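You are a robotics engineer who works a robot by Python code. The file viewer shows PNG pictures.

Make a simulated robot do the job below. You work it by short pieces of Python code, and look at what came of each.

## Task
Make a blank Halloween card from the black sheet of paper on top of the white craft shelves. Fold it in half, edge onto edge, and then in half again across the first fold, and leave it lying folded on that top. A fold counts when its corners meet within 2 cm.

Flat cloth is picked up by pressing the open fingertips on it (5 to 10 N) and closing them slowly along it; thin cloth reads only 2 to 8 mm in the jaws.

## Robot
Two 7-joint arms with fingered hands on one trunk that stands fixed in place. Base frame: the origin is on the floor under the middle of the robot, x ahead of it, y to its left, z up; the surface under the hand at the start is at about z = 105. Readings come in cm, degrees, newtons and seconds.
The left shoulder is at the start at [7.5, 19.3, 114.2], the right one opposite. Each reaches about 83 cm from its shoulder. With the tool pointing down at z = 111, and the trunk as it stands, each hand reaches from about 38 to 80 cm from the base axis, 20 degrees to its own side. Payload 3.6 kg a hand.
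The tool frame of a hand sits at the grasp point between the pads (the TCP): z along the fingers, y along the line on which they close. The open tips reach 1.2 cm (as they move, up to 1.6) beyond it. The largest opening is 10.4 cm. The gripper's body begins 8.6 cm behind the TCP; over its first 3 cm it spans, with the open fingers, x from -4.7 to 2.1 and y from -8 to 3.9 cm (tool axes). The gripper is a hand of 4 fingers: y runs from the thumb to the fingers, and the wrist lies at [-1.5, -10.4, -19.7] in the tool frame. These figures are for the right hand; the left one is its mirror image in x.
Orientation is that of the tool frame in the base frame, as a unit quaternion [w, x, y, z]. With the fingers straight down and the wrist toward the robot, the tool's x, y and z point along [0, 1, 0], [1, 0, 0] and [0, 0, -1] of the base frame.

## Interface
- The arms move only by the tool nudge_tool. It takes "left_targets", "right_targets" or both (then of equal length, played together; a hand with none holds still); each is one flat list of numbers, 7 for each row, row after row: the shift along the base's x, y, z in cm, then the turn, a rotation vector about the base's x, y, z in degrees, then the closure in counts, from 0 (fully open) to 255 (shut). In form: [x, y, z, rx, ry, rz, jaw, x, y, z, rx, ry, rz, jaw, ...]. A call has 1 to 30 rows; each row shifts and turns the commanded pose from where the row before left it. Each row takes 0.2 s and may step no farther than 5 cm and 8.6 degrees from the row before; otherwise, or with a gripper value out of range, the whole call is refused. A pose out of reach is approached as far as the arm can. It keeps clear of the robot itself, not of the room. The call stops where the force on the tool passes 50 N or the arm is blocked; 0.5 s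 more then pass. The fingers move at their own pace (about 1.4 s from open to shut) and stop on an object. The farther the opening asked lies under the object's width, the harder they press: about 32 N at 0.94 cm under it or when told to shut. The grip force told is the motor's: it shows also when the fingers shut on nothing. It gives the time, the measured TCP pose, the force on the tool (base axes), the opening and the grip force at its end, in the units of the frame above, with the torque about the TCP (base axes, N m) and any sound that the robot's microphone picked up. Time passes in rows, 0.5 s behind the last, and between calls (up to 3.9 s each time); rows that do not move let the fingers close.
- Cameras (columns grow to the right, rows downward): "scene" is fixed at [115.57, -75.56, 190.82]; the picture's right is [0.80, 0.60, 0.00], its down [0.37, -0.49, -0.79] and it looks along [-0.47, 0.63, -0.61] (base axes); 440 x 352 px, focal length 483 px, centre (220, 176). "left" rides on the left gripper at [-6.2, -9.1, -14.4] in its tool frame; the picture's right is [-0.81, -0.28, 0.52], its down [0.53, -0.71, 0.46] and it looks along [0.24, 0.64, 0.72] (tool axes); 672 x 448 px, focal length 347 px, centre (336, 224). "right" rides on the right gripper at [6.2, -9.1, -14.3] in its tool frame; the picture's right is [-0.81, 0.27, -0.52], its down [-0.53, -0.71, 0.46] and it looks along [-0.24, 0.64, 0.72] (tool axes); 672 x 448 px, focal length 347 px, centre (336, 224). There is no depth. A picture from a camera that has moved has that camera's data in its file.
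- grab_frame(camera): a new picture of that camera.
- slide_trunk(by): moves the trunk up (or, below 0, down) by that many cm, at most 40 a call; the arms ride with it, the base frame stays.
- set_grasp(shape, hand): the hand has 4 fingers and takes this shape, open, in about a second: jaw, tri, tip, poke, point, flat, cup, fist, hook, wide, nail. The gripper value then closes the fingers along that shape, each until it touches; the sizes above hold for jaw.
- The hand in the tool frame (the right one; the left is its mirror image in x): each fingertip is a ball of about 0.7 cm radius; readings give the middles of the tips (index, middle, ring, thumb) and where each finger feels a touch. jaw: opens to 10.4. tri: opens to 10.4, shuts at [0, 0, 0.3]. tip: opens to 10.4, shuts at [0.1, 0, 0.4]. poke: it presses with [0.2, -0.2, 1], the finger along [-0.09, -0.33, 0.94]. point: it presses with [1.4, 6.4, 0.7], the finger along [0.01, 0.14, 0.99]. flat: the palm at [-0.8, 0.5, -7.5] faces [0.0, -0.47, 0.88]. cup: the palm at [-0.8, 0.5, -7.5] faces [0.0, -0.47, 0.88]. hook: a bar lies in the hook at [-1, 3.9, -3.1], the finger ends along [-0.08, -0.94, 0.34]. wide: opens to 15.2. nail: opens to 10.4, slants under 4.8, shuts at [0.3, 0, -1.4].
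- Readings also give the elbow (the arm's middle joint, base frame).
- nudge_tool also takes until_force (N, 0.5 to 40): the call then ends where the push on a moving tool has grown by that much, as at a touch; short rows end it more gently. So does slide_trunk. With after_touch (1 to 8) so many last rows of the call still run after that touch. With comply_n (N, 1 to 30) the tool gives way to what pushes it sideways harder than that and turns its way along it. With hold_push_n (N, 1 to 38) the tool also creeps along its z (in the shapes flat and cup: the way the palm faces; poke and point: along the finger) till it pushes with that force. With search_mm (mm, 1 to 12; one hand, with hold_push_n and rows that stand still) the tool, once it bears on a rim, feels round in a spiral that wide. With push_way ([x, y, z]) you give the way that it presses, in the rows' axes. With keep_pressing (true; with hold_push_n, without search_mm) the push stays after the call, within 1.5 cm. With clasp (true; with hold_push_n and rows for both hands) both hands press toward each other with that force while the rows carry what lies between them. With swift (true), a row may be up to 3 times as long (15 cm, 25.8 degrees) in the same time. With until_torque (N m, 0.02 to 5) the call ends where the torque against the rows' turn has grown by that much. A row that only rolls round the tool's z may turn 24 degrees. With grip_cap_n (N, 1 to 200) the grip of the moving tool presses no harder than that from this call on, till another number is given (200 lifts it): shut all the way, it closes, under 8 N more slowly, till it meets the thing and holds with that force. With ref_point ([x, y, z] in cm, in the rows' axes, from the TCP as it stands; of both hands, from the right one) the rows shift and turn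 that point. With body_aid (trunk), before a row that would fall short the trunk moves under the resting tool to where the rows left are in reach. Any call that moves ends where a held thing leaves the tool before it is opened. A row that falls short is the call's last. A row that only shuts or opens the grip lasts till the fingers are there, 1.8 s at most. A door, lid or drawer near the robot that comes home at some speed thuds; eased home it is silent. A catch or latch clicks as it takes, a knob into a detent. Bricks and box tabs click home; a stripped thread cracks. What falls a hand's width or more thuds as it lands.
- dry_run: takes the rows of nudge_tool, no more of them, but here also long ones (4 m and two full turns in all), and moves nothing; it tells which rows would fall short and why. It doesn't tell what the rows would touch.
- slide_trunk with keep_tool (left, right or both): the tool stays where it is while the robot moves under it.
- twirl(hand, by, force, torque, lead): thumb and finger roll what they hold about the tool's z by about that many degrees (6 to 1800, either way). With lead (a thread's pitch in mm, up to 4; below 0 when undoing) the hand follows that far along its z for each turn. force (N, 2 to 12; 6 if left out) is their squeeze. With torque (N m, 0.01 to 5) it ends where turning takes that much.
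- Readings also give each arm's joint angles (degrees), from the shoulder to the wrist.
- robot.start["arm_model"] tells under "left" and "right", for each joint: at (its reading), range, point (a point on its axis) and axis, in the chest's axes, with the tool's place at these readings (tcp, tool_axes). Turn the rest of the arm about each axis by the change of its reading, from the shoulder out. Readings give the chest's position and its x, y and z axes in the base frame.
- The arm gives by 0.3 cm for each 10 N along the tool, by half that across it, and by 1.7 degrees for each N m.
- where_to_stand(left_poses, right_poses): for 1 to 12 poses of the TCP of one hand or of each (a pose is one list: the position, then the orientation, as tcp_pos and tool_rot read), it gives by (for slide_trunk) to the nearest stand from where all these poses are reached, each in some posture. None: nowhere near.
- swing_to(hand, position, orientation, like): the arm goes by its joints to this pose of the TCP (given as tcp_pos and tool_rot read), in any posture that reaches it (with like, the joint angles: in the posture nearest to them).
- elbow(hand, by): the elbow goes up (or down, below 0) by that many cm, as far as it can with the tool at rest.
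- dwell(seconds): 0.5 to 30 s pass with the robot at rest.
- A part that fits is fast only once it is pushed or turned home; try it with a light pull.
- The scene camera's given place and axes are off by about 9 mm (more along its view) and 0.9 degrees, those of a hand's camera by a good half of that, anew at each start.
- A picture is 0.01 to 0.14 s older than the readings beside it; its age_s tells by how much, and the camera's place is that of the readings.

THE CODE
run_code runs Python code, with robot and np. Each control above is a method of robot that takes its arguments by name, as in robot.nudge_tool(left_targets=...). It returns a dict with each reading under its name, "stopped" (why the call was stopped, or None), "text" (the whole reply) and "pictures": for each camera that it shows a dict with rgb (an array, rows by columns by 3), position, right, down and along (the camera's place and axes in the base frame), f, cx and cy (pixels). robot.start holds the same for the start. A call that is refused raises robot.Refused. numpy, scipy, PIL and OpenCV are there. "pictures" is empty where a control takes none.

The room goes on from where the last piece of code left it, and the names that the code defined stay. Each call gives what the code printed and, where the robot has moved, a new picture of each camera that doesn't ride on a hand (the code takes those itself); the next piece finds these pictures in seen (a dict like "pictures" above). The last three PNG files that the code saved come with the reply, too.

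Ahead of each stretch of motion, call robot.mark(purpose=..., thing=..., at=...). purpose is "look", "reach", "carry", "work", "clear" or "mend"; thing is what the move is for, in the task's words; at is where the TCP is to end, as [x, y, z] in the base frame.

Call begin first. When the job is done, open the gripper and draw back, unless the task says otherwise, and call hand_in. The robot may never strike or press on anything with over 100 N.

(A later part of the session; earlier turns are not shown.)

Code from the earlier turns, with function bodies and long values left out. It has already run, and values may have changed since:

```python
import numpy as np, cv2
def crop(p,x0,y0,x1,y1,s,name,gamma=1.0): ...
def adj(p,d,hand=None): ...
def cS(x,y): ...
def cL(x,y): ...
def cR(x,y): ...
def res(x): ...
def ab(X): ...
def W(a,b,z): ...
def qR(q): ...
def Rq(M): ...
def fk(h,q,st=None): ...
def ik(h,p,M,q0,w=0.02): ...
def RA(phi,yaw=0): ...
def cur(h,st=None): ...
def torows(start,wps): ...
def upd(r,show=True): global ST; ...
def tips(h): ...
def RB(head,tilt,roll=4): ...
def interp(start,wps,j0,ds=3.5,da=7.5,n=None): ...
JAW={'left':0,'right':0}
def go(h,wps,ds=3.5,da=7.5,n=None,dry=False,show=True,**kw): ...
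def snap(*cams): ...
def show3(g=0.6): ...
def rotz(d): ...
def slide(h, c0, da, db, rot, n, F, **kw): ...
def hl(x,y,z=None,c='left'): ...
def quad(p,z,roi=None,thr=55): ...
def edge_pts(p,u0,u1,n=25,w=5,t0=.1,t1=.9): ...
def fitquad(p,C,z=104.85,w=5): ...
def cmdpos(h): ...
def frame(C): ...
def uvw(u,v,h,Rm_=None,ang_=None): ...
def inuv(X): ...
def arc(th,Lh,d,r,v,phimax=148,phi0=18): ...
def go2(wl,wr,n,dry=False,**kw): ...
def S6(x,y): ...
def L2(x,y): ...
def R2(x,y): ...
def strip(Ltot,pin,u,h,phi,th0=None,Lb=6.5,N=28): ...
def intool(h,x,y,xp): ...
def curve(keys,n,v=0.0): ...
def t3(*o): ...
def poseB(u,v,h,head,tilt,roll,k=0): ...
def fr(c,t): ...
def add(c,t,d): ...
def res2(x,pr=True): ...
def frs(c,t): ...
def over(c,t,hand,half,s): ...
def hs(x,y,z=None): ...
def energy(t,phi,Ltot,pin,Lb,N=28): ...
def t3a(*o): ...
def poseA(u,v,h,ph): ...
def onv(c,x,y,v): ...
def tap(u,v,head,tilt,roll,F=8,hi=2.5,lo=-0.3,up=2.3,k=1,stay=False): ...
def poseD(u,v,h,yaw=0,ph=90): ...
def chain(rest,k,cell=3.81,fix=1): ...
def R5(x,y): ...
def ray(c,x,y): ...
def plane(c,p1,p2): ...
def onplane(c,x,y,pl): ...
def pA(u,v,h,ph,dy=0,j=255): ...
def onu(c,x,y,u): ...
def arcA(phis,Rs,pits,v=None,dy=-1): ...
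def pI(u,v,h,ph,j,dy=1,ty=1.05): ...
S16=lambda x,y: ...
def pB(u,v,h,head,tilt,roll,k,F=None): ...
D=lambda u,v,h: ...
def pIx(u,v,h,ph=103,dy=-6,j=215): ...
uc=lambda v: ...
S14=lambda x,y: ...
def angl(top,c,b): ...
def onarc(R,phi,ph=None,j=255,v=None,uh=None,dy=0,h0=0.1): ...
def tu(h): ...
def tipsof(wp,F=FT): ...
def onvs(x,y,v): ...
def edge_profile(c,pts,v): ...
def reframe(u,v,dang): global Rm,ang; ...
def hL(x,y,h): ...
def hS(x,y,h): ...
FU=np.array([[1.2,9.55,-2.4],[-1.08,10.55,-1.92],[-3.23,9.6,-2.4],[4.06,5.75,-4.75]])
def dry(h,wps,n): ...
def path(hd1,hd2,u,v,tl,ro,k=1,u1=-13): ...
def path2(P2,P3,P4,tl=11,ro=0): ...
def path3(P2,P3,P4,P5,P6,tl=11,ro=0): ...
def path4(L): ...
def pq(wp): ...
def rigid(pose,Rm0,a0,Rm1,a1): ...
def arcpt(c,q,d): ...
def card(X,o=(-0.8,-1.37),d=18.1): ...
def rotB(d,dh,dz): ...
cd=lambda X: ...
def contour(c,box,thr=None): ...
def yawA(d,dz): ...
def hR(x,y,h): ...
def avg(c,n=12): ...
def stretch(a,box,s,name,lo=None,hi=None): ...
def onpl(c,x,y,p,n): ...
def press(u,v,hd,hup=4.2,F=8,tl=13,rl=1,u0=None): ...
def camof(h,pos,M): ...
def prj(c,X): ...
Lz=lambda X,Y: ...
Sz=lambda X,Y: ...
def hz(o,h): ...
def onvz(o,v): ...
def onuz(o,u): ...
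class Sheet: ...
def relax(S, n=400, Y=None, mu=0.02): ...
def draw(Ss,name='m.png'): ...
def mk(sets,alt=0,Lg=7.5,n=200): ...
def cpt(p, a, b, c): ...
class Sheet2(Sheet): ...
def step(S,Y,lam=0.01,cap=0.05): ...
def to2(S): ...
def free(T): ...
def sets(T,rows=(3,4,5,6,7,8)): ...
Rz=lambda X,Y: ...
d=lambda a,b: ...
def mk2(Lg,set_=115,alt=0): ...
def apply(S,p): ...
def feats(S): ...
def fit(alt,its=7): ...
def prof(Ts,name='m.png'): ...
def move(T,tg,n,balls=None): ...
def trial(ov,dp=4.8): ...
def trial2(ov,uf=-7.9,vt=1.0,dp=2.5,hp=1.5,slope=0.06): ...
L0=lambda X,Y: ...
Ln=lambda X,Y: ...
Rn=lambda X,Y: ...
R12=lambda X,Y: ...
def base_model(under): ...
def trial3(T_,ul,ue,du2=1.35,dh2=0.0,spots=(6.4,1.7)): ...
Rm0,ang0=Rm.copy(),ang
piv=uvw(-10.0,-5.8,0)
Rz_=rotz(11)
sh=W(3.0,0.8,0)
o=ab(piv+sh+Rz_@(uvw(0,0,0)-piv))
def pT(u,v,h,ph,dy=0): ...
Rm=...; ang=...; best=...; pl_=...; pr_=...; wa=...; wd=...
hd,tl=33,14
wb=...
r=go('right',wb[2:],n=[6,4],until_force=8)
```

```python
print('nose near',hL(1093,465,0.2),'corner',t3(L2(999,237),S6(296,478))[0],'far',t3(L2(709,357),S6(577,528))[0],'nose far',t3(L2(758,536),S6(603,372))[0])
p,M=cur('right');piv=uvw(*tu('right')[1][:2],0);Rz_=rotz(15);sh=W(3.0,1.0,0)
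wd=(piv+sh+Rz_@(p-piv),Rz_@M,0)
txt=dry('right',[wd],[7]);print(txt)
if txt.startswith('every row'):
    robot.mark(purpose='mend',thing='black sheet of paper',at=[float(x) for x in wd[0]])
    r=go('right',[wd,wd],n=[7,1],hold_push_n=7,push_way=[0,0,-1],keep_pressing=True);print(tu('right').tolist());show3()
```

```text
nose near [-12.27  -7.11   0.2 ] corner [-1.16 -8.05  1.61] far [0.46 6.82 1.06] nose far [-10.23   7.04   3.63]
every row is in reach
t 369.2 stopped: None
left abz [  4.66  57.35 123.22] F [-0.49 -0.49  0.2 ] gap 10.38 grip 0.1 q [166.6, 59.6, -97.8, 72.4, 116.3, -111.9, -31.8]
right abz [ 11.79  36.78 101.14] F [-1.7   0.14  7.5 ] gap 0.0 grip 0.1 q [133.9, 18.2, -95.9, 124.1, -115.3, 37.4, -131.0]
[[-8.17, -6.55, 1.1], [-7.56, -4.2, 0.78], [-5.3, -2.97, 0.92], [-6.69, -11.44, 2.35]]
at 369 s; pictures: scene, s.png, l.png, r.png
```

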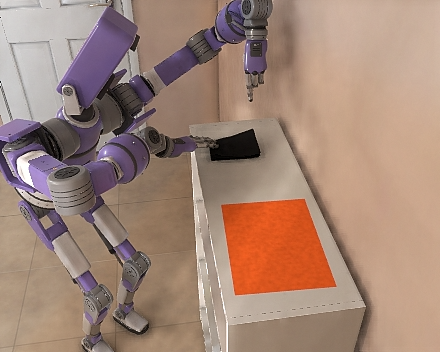

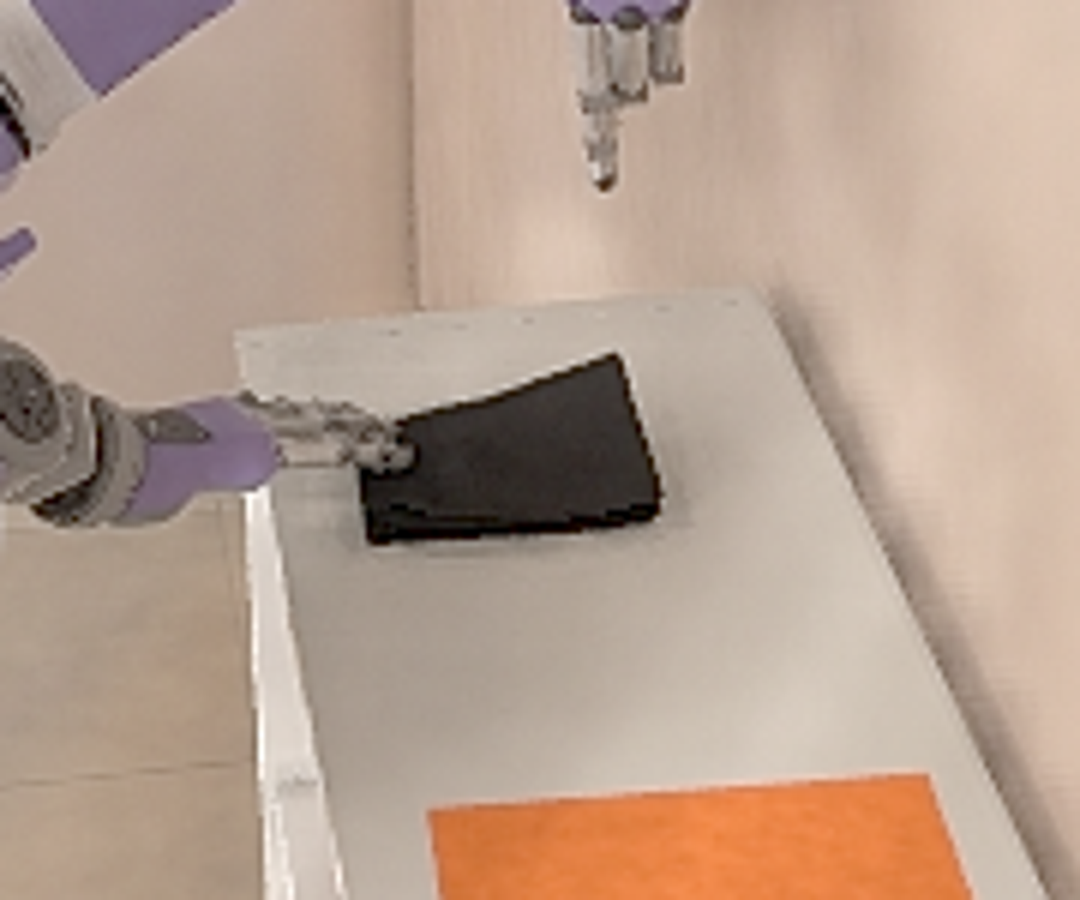

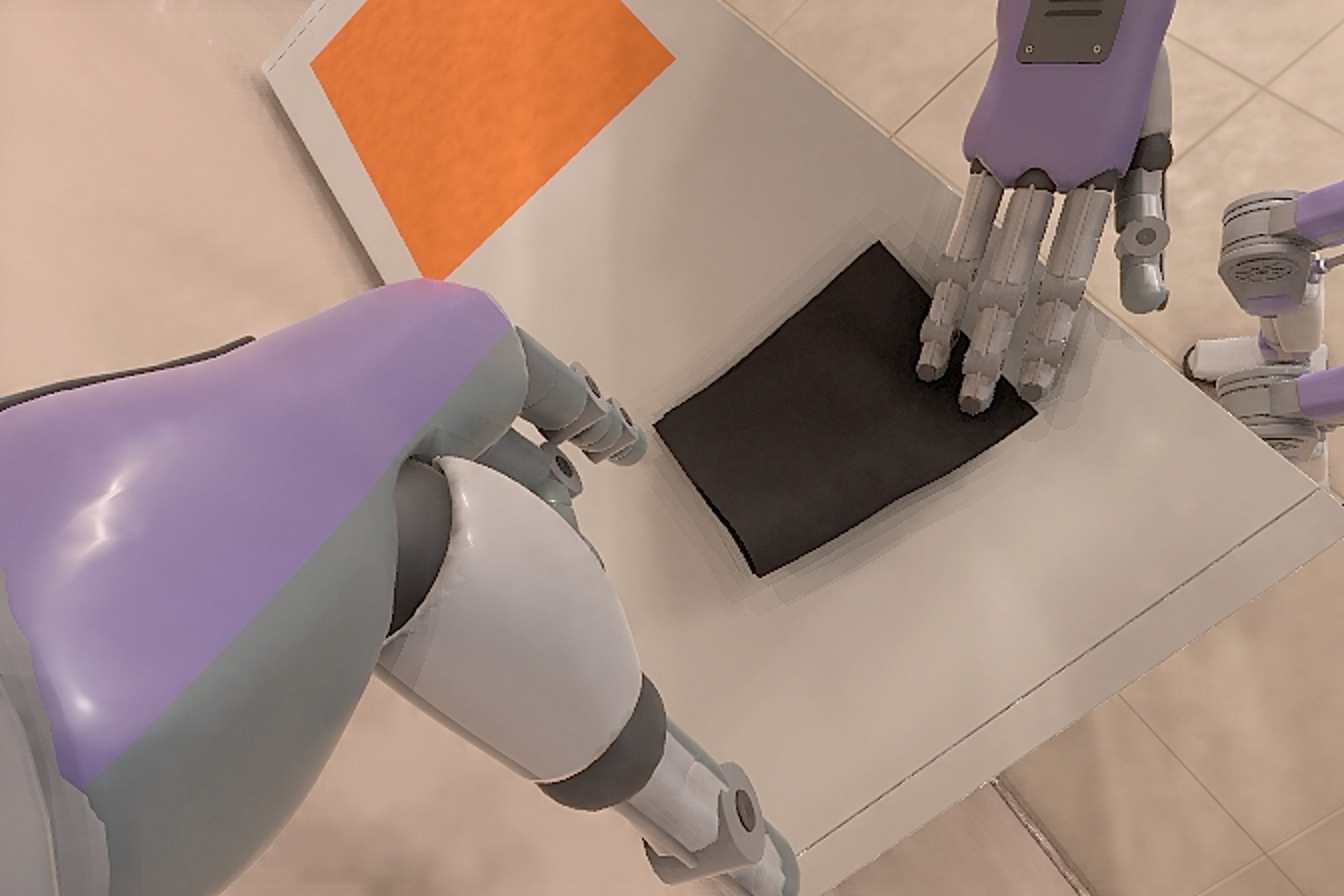

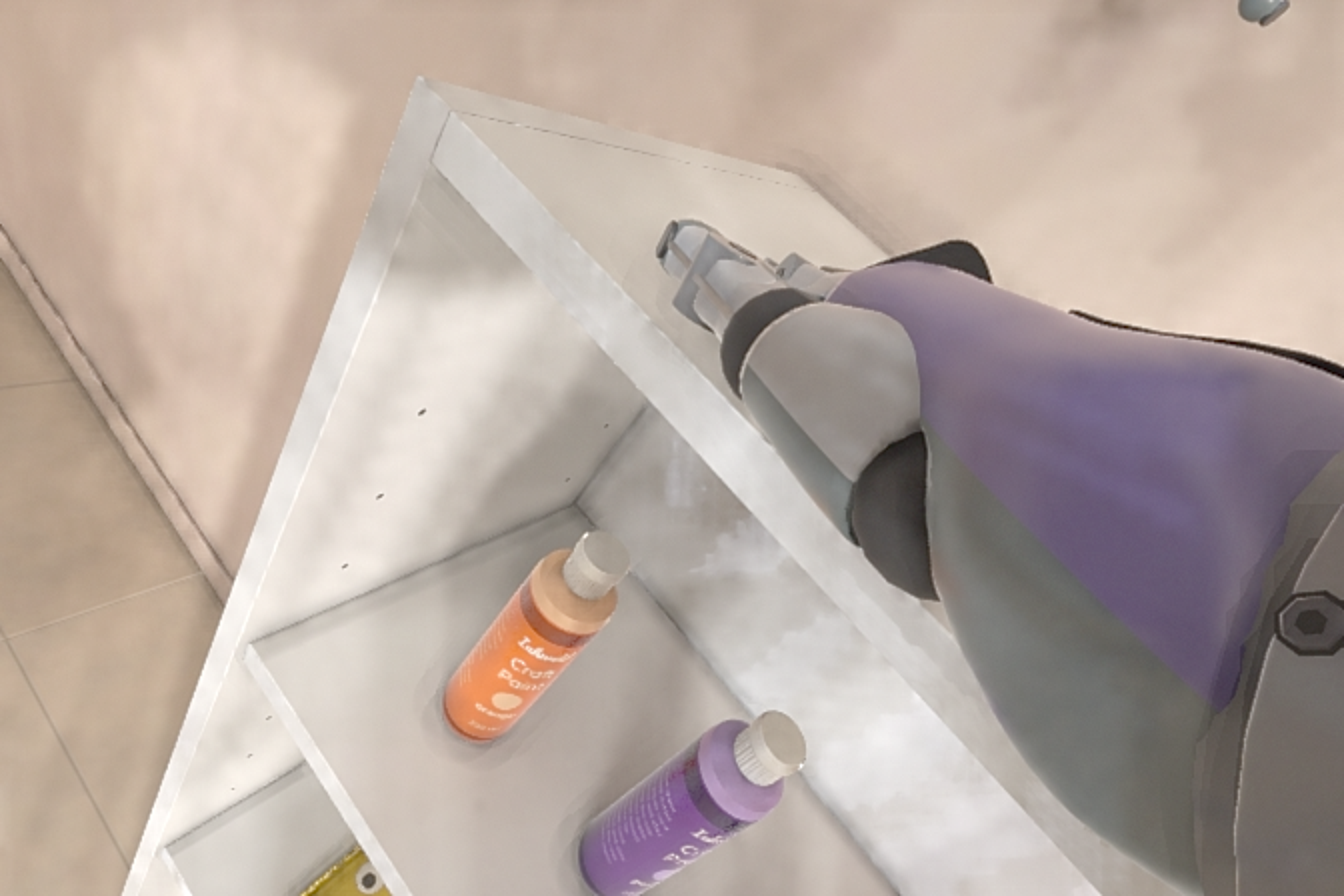

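```python
nn=hL(1037,411,0.2);bn=t3(L2(878,240),S6(364,512))[0];ff=t3(L2(654,425),S6(661,510))[0];nf=t3(L2(757,577),S6(621,356))[0];print(nn,bn,ff,nf)
e1=(bn-nn)[:2];e2=(ff-bn)[:2];a1=np.degrees(np.arctan2(e1[1],e1[0]));a2=np.degrees(np.arctan2(-e2[0],e2[1]));print(a1,a2,np.linalg.norm(e1),np.linalg.norm(e2))
da=(a1+a2)/2;Rr=rotz(da)[:2,:2];o=nn[:2]+Rr@np.array([11.4,7.5]);reframe(o[0],o[1],da)
print(hL(1037,411,0.2),t3(L2(878,240),S6(364,512))[0],t3(L2(654,425),S6(661,510))[0],t3(L2(757,577),S6(621,356))[0])
for x,y,h in [(1000,440,0.3),(960,468,0.5),(920,487,1.1),(870,515,1.9),(810,551,2.8)]: print(hL(x,y,h))
print(tu('right').tolist(),np.round(ab(uvw(-11.4,7.5,0)),1))
```

```text
[-9.13 -6.23  0.2 ] [ 1.65 -3.68  1.78] [-1.75 10.97  1.08] [-11.96   7.78   3.61]
13.328073011983701 13.047177115797346 11.075691007171509 15.036977403767352
[17.49 50.84] -3.972374936109473
[-11.4  -7.5   0.2] [-0.32 -7.47  1.78] [-0.29  7.56  1.08] [-10.96   6.79   3.61]
[-11.54  -5.46   0.3 ]
[-11.58  -3.29   0.5 ]
[-11.36  -1.34   1.1 ]
[-11.25   1.21   1.9 ]
[-11.21   4.31   2.8 ]
[[-10.54, -8.03, 1.1], [-9.4, -5.88, 0.78], [-6.93, -5.2, 0.92], [-10.21, -13.13, 2.35]] [  6.6  59.1 105. ]
at 369 s; pictures: none, as the robot has not moved
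```

```python
wa=[pT(-9.6,-0.5,7.5,95,0),pT(-9.45,-3.0,3.0,92,0),pT(-9.45,-3.1,0.2,92,0)]
txt=dry('left',wa+[pT(-9.45,7.3,0.8,92,0)],[5,2,2,4]);print(txt)
if txt.startswith('every row'):
    robot.mark(purpose='mend',thing='black sheet of paper',at=[float(x) for x in wa[2][0]])
    r=upd(robot.nudge_tool(right_targets=[0,0,0,0,0,0,0]*3,hold_push_n=11,push_way=[0,0,-1],keep_pressing=True),False)
    JAW['left']=200
    r=go('left',wa[:2],n=[7,3],grip_cap_n=10);print(tu('left').tolist())
    show3()
```

```text
every row is in reach
t 372.9 stopped: None
left abz [  7.16  48.46 108.52] F [0.49 0.21 0.8 ] gap 0.0 grip 2.2 q [143.4, 87.3, -84.5, 118.9, 114.0, -80.2, -12.7]
right abz [ 12.    36.82 100.95] F [-1.06 -0.64 12.  ] gap 0.0 grip 0.0 q [133.0, 18.5, -95.8, 124.5, -117.4, 37.4, -130.0]
[[-9.94, -3.32, 3.15], [-10.22, -2.15, 8.22], [-10.53, -0.64, 9.01], [-11.01, -3.13, 3.21]]
at 373 s; pictures: scene, s.png, l.png, r.png
```

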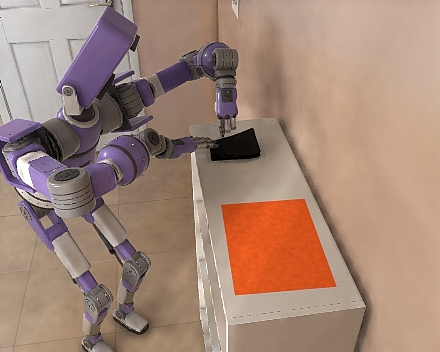

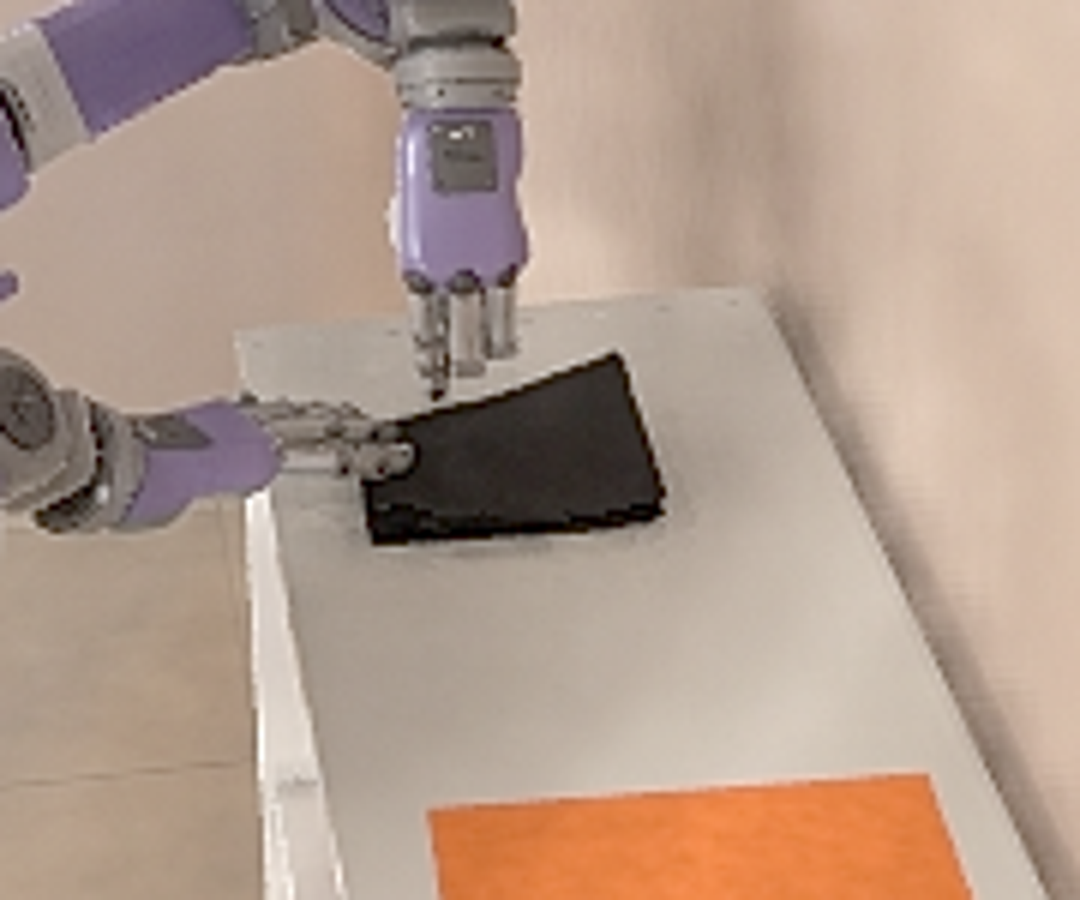

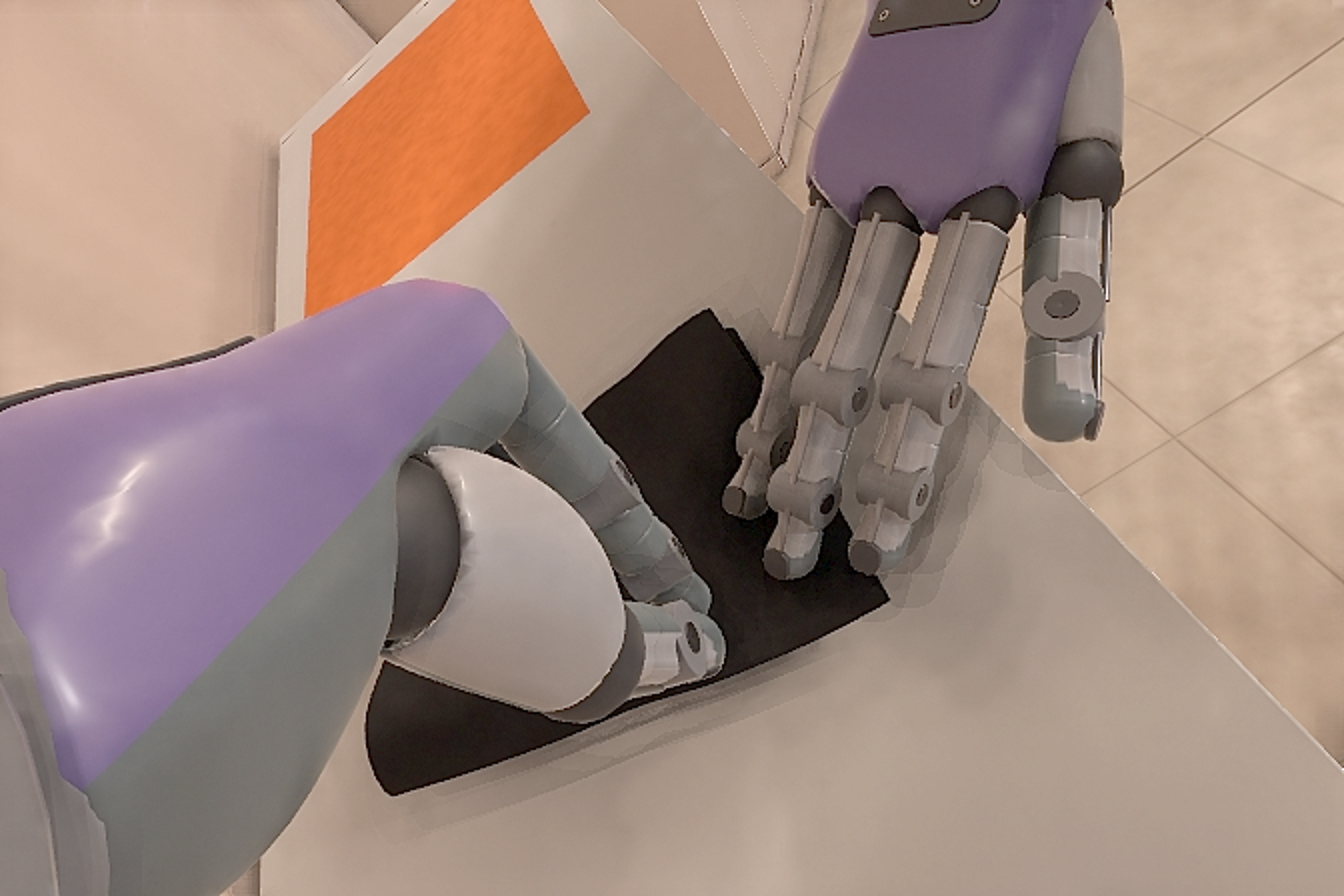

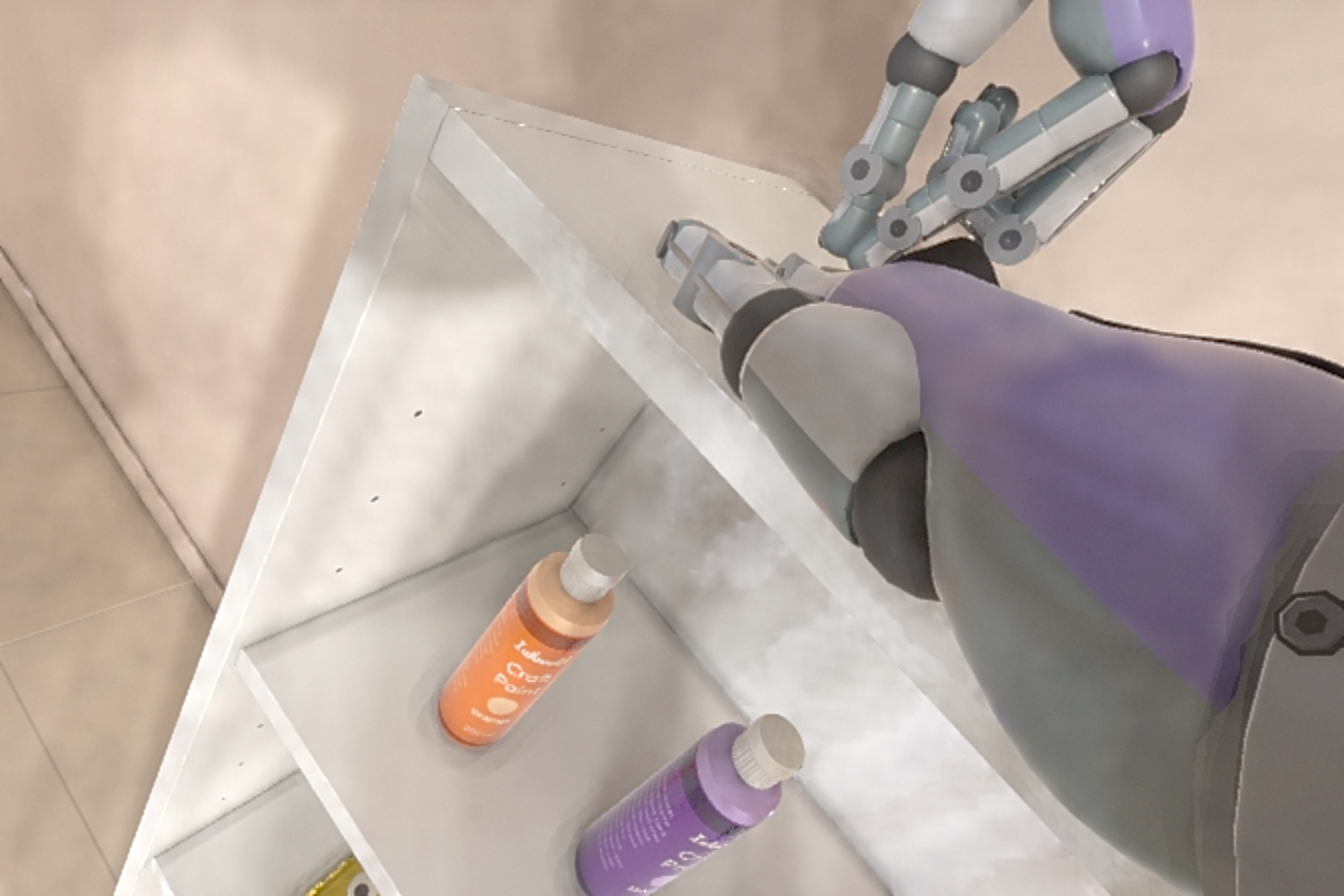

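```python
print(hL(889,599,0.2),hL(800,641,0.5),hL(392,796,3.3))
p,M=cur('left')
r=go('left',[(p+D(0.4,0.0,-3.0),M,255)],n=[7],until_force=4);print(tu('left').tolist())
p,M=cur('left');w=(p+D(0.05,5.0,0),M,255)
robot.mark(purpose='mend',thing='black sheet of paper',at=[float(x) for x in p+D(0.1,10.4,0)])
r=go('left',[(p,M,255),w],n=[1,7],hold_push_n=6,push_way=[0,0,-1]);print(tu('left').tolist(),tu('right').tolist());show3()
```

```text
[-11.39  -7.19   0.2 ] [-11.36  -4.64   0.5 ] [-10.8    7.33   3.3 ]
t 376.5 stopped: stopped in row 7 (left hand): the force on the tool changed by as much as was asked; the commanded pose now lies on the row's line, as far along as the tool got
left abz [  7.47  48.65 106.44] F [ 1.56 -0.85  2.9 ] gap 0.0 grip 10.1 q [140.5, 88.2, -85.5, 120.3, 112.4, -77.1, -13.7]
right abz [ 12.01  36.83 100.9 ] F [-1.06  2.05 11.5 ] gap 0.0 grip 0.0 q [133.0, 18.4, -95.9, 124.3, -117.1, 37.3, -130.1]
[[-9.87, -3.08, 1.13], [-9.77, -1.98, 7.34], [-10.15, -0.36, 7.91], [-10.67, -2.53, 1.17]]
t 378.5 stopped: None
left abz [  7.72  53.34 106.17] F [ 0.14 -2.97  4.8 ] gap 0.0 grip 9.7 q [137.9, 85.0, -85.6, 109.7, 112.6, -77.7, -21.8]
right abz [ 12.01  36.81 100.93] F [-2.26  4.38 11.1 ] gap 0.0 grip 0.1 q [133.1, 18.2, -95.9, 124.1, -117.0, 37.5, -130.1]
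[[-10.07, 1.49, 0.88], [-9.85, 2.72, 7.07], [-10.23, 4.35, 7.63], [-10.89, 2.1, 0.9]] [[-10.24, -7.95, 0.95], [-8.87, -5.57, 0.84], [-6.68, -5.31, 0.92], [-9.97, -13.06, 2.16]]
at 378 s; pictures: scene, s.png, l.png, r.png
```

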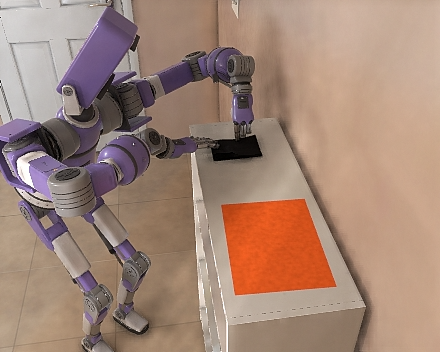

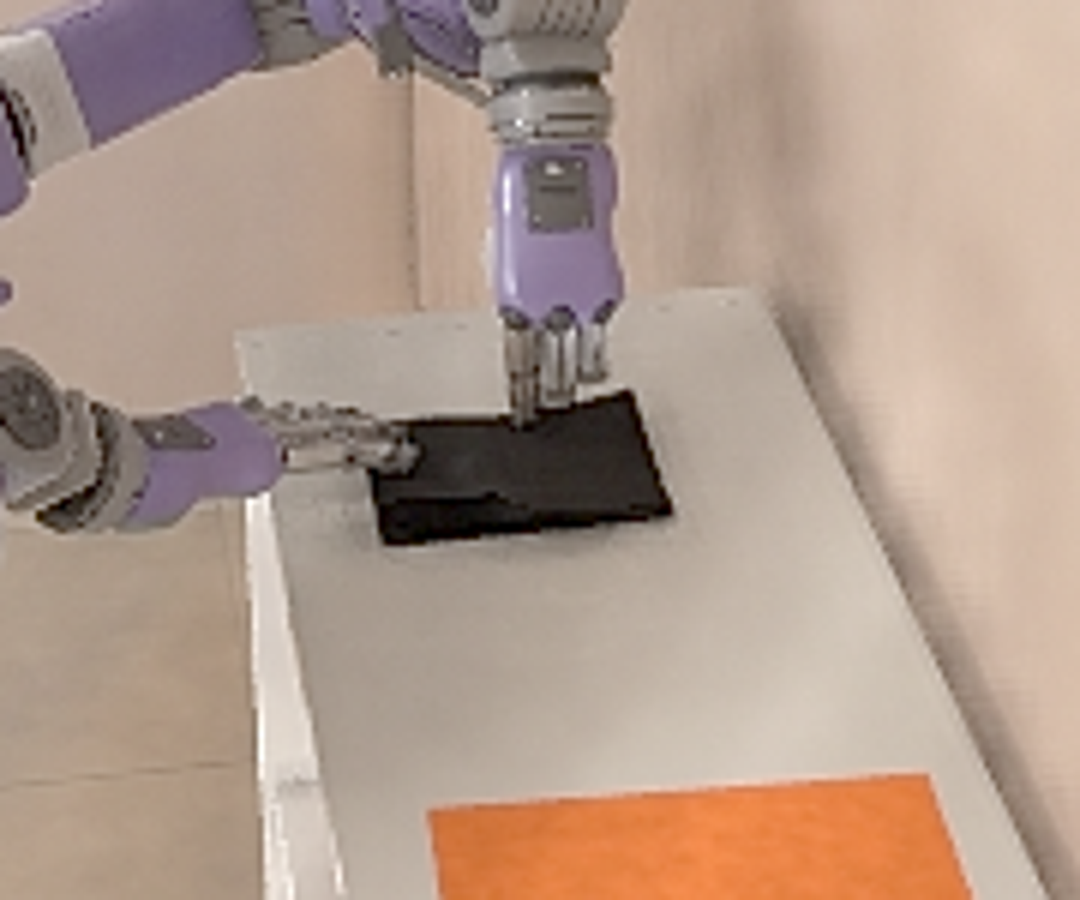

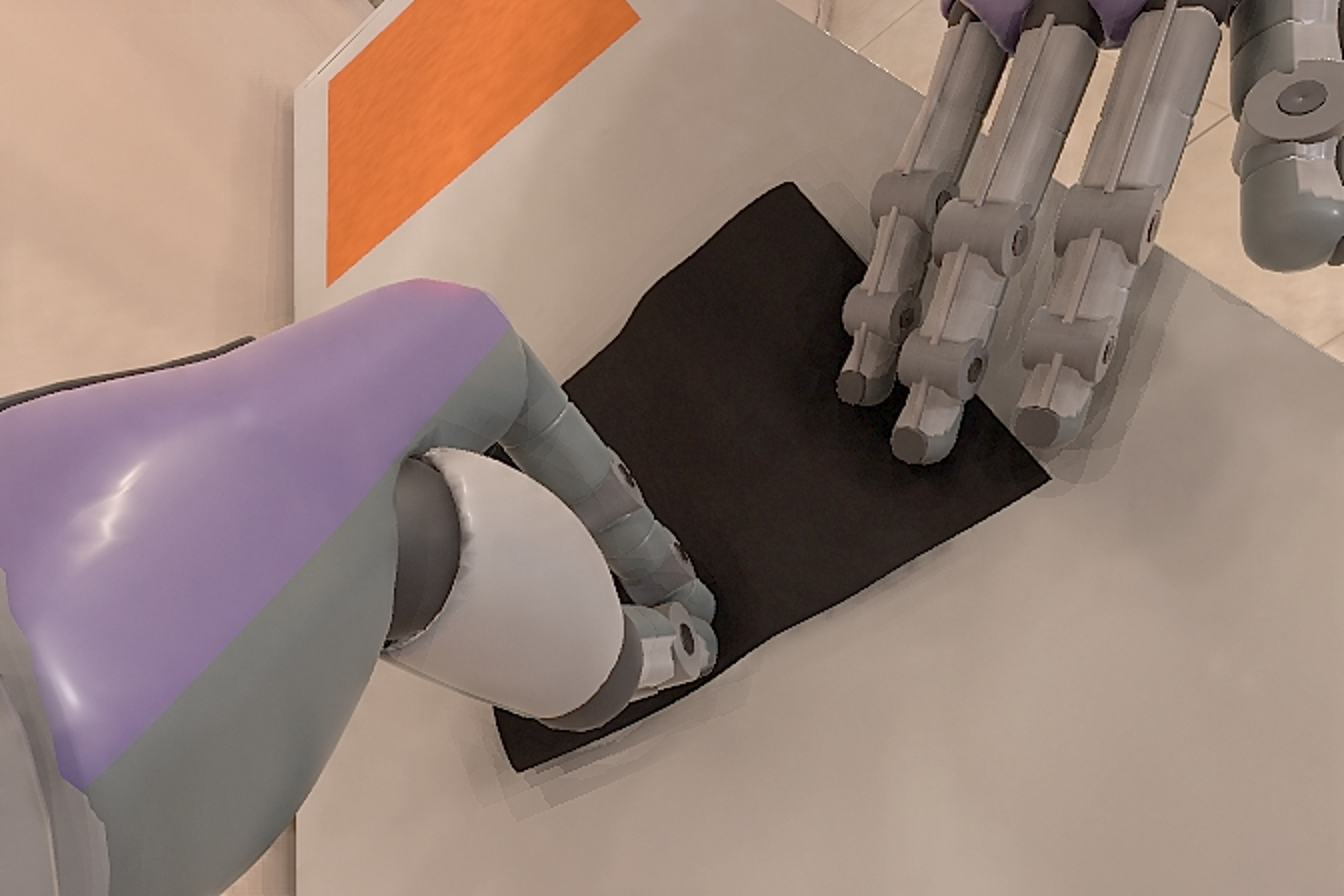

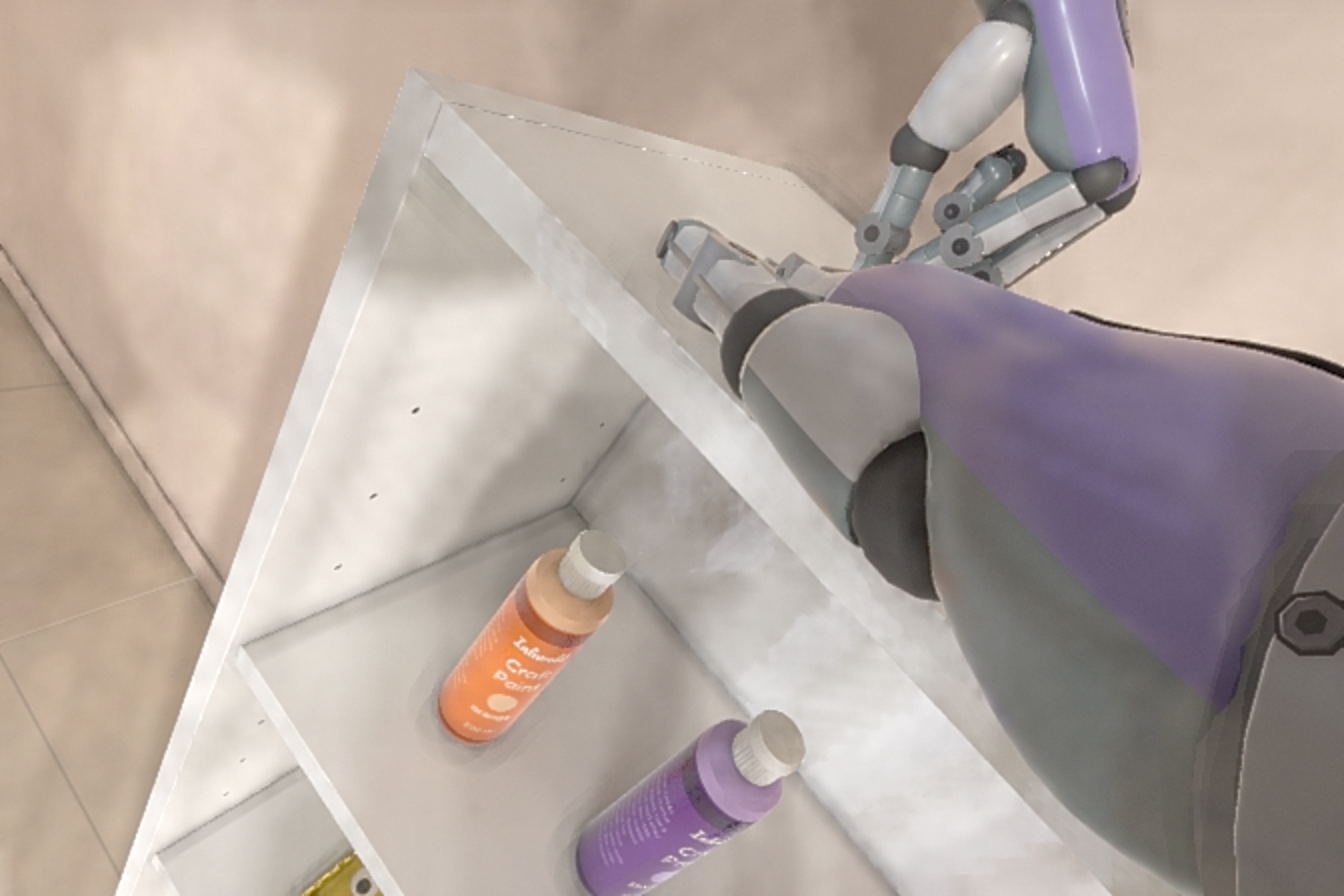

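```python
e0,e1,e2=hL(1050,478,0.2),hL(715,678,0.3),hL(517,772,1.0);print(e0,hL(778,634,0.3),e1,e2)
du=float(np.clip((e1[0]+1.1)-tu('left')[[0,3],0].mean(),-0.5,0.5));print(du)
p,M=cur('left');w=(p+D(du,5.3,0),M,255)
r=go('left',[w,w],n=[7,1],hold_push_n=6,push_way=[0,0,-1]);print(tu('left').tolist(),tu('right').tolist());show3()
```

```text
[-11.38  -6.94   0.2 ] [-11.55   0.05   0.3 ] [-11.76   1.94   0.3 ] [-11.71   7.65   1.  ]
-0.17999999999999972
t 380.3 stopped: None
left abz [  8.    58.68 106.22] F [ 0.  -5.8  6. ] gap 0.0 grip 9.8 q [135.7, 80.2, -85.4, 96.3, 113.3, -79.4, -30.5]
right abz [ 11.96  36.89 100.96] F [-1.56  6.22 11.9 ] gap 0.0 grip 0.0 q [133.0, 18.3, -95.8, 124.1, -117.1, 37.7, -129.7]
[[-10.05, 6.88, 1.0], [-9.94, 8.06, 7.12], [-10.31, 9.69, 7.69], [-10.94, 7.19, 0.96]] [[-10.26, -7.85, 0.99], [-8.95, -5.65, 0.77], [-6.58, -5.2, 0.74], [-10.0, -12.97, 2.21]]
at 380 s; pictures: scene, s.png, l.png, r.png
```

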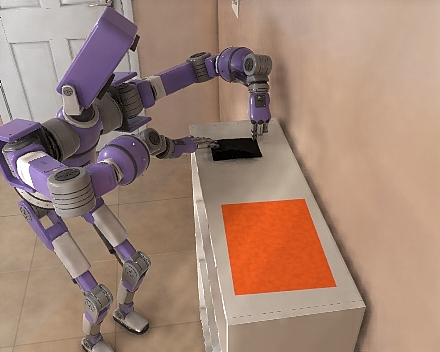

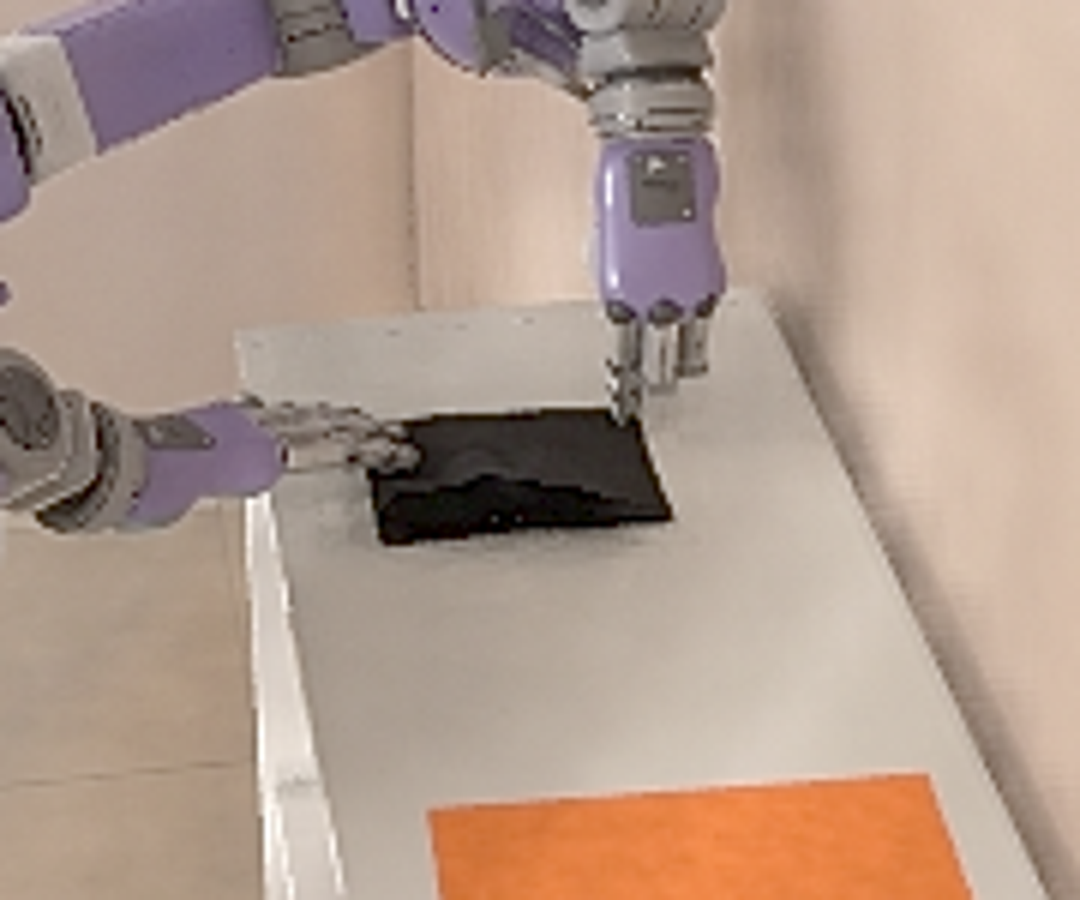

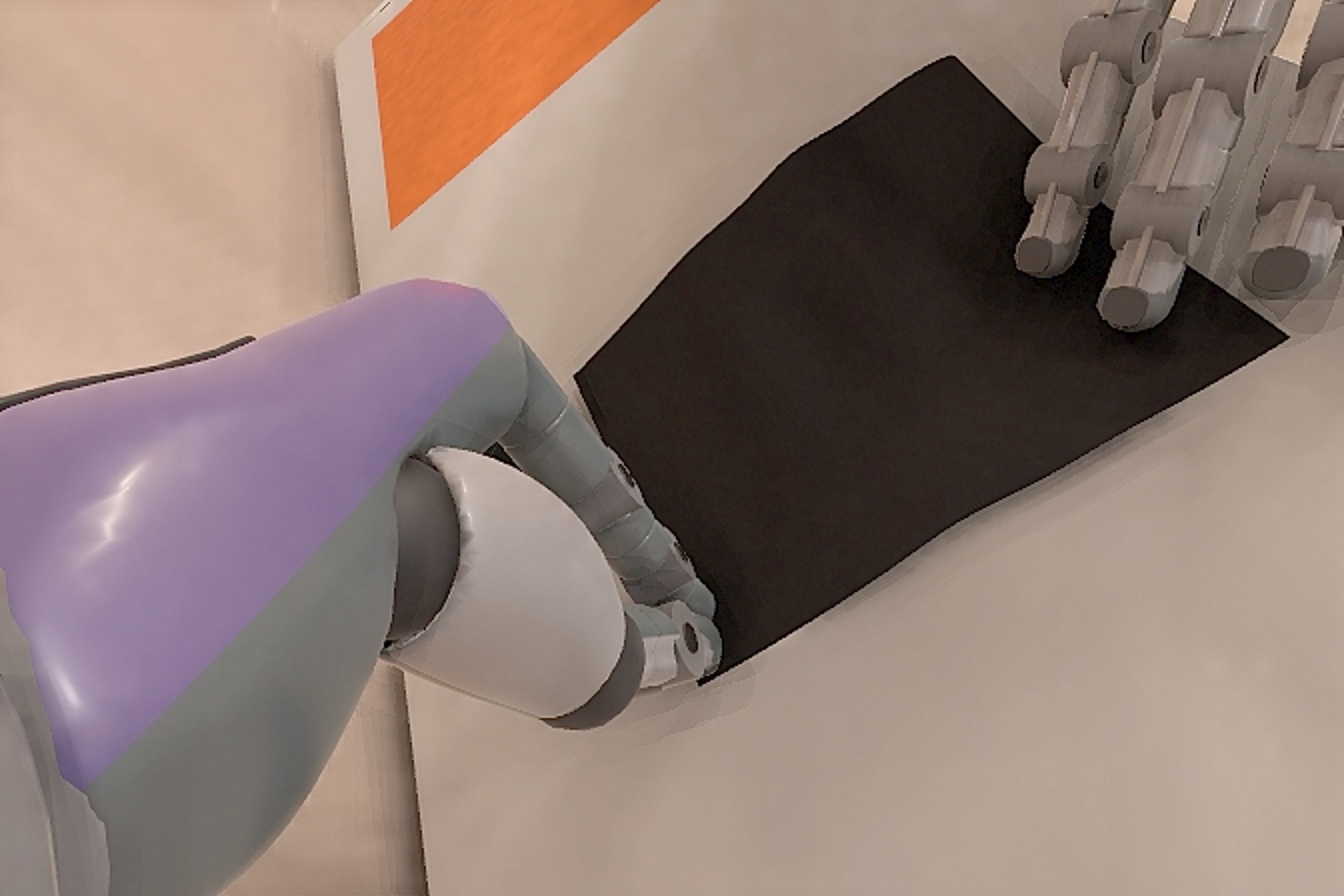

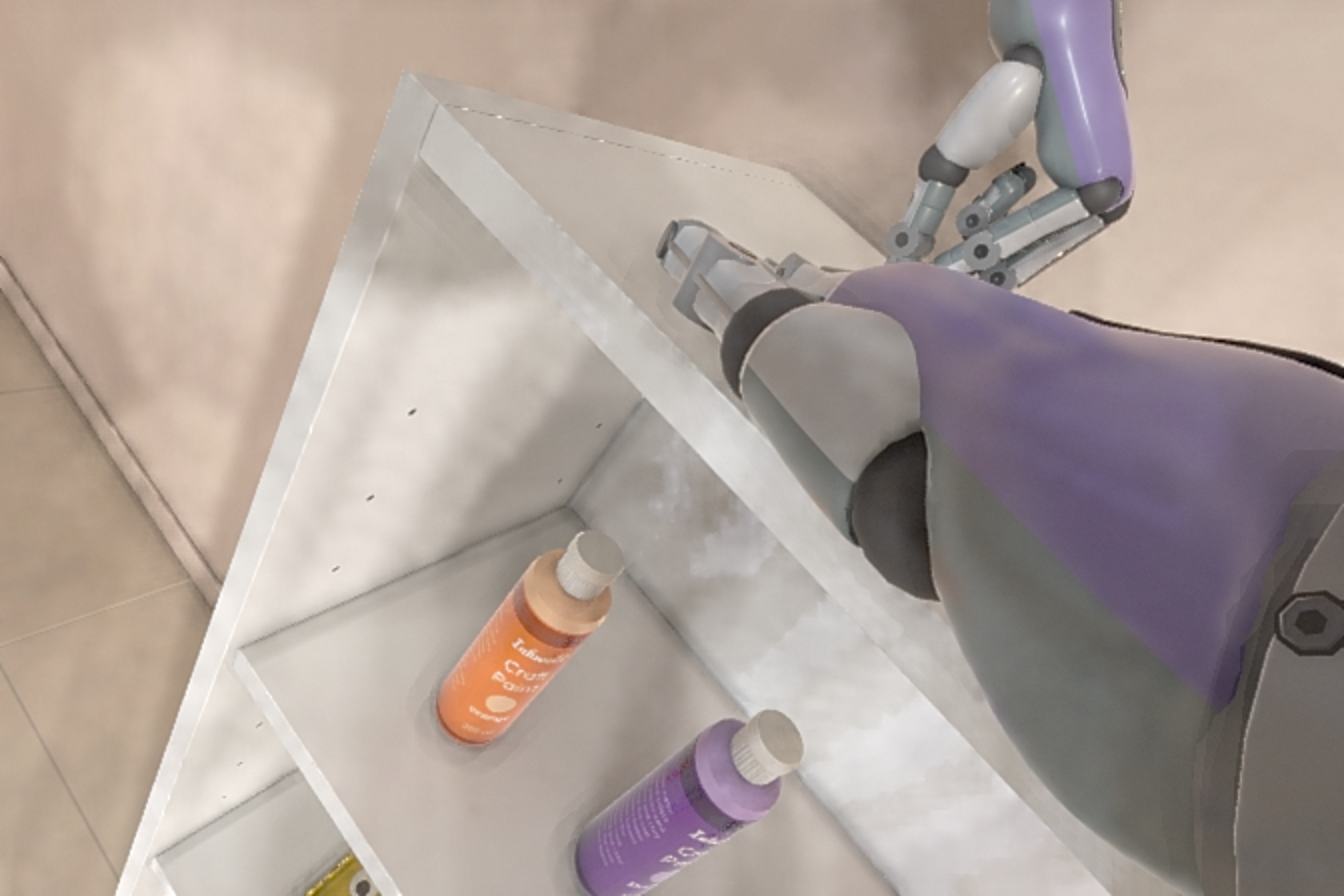

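```python
p,M=cur('left');wl=pA(-11,6,15,114,0,0)
WL=[(p+D(0,-0.5,1.0),M,255),(p+D(0,-0.5,6.0),M,255),wl]
pr,Mr=cur('right');WR=[(pr,Mr,0),(pr+np.array([0,0,3.5]),Mr,0),(pr+np.array([0,0,7.5]),Mr,0)]
txt=dry('left',WL,[2,3,5]);print(txt)
if txt.startswith('every row'):
    robot.mark(purpose='clear',thing='black sheet of paper',at=[float(x) for x in wl[0]])
    r=go('left',WL,n=[2,3,5])
    robot.mark(purpose='clear',thing='black sheet of paper',at=[float(x) for x in WR[-1][0]])
    r=go('right',WR[1:],n=[6,3]);print(tu('left').tolist(),tu('right').tolist());show3()
```

```text
every row is in reach
t 382.7 stopped: None
left abz [  6.87  57.95 119.99] F [ 0.28 -0.28  0.6 ] gap 4.48 grip 0.1 q [152.5, 57.0, -83.5, 74.3, 106.0, -115.3, -24.1]
right abz [ 12.11  36.83 101.08] F [-0.64  0.49 11.1 ] gap 0.0 grip 0.0 q [133.2, 18.6, -95.7, 124.4, -116.9, 37.4, -130.0]
t 385.0 stopped: None
left abz [  6.98  58.15 119.88] F [0.57 0.42 0.2 ] gap 9.7 grip 0.0 q [152.6, 57.1, -83.4, 74.2, 106.0, -115.3, -24.2]
right abz [ 11.96  36.88 107.65] F [-0.21 -0.07 -0.3 ] gap 0.0 grip 0.0 q [143.0, 17.9, -90.3, 119.6, -95.6, 40.3, -139.3]
[[-5.95, 6.48, 12.38], [-9.43, 7.43, 19.34], [-9.45, 9.06, 20.22], [-16.49, 6.48, 17.15]] [[-10.29, -7.63, 7.33], [-9.02, -5.43, 6.88], [-6.62, -4.88, 7.1], [-10.08, -12.7, 8.76]]
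at 385 s; pictures: scene, s.png, l.png, r.png
```

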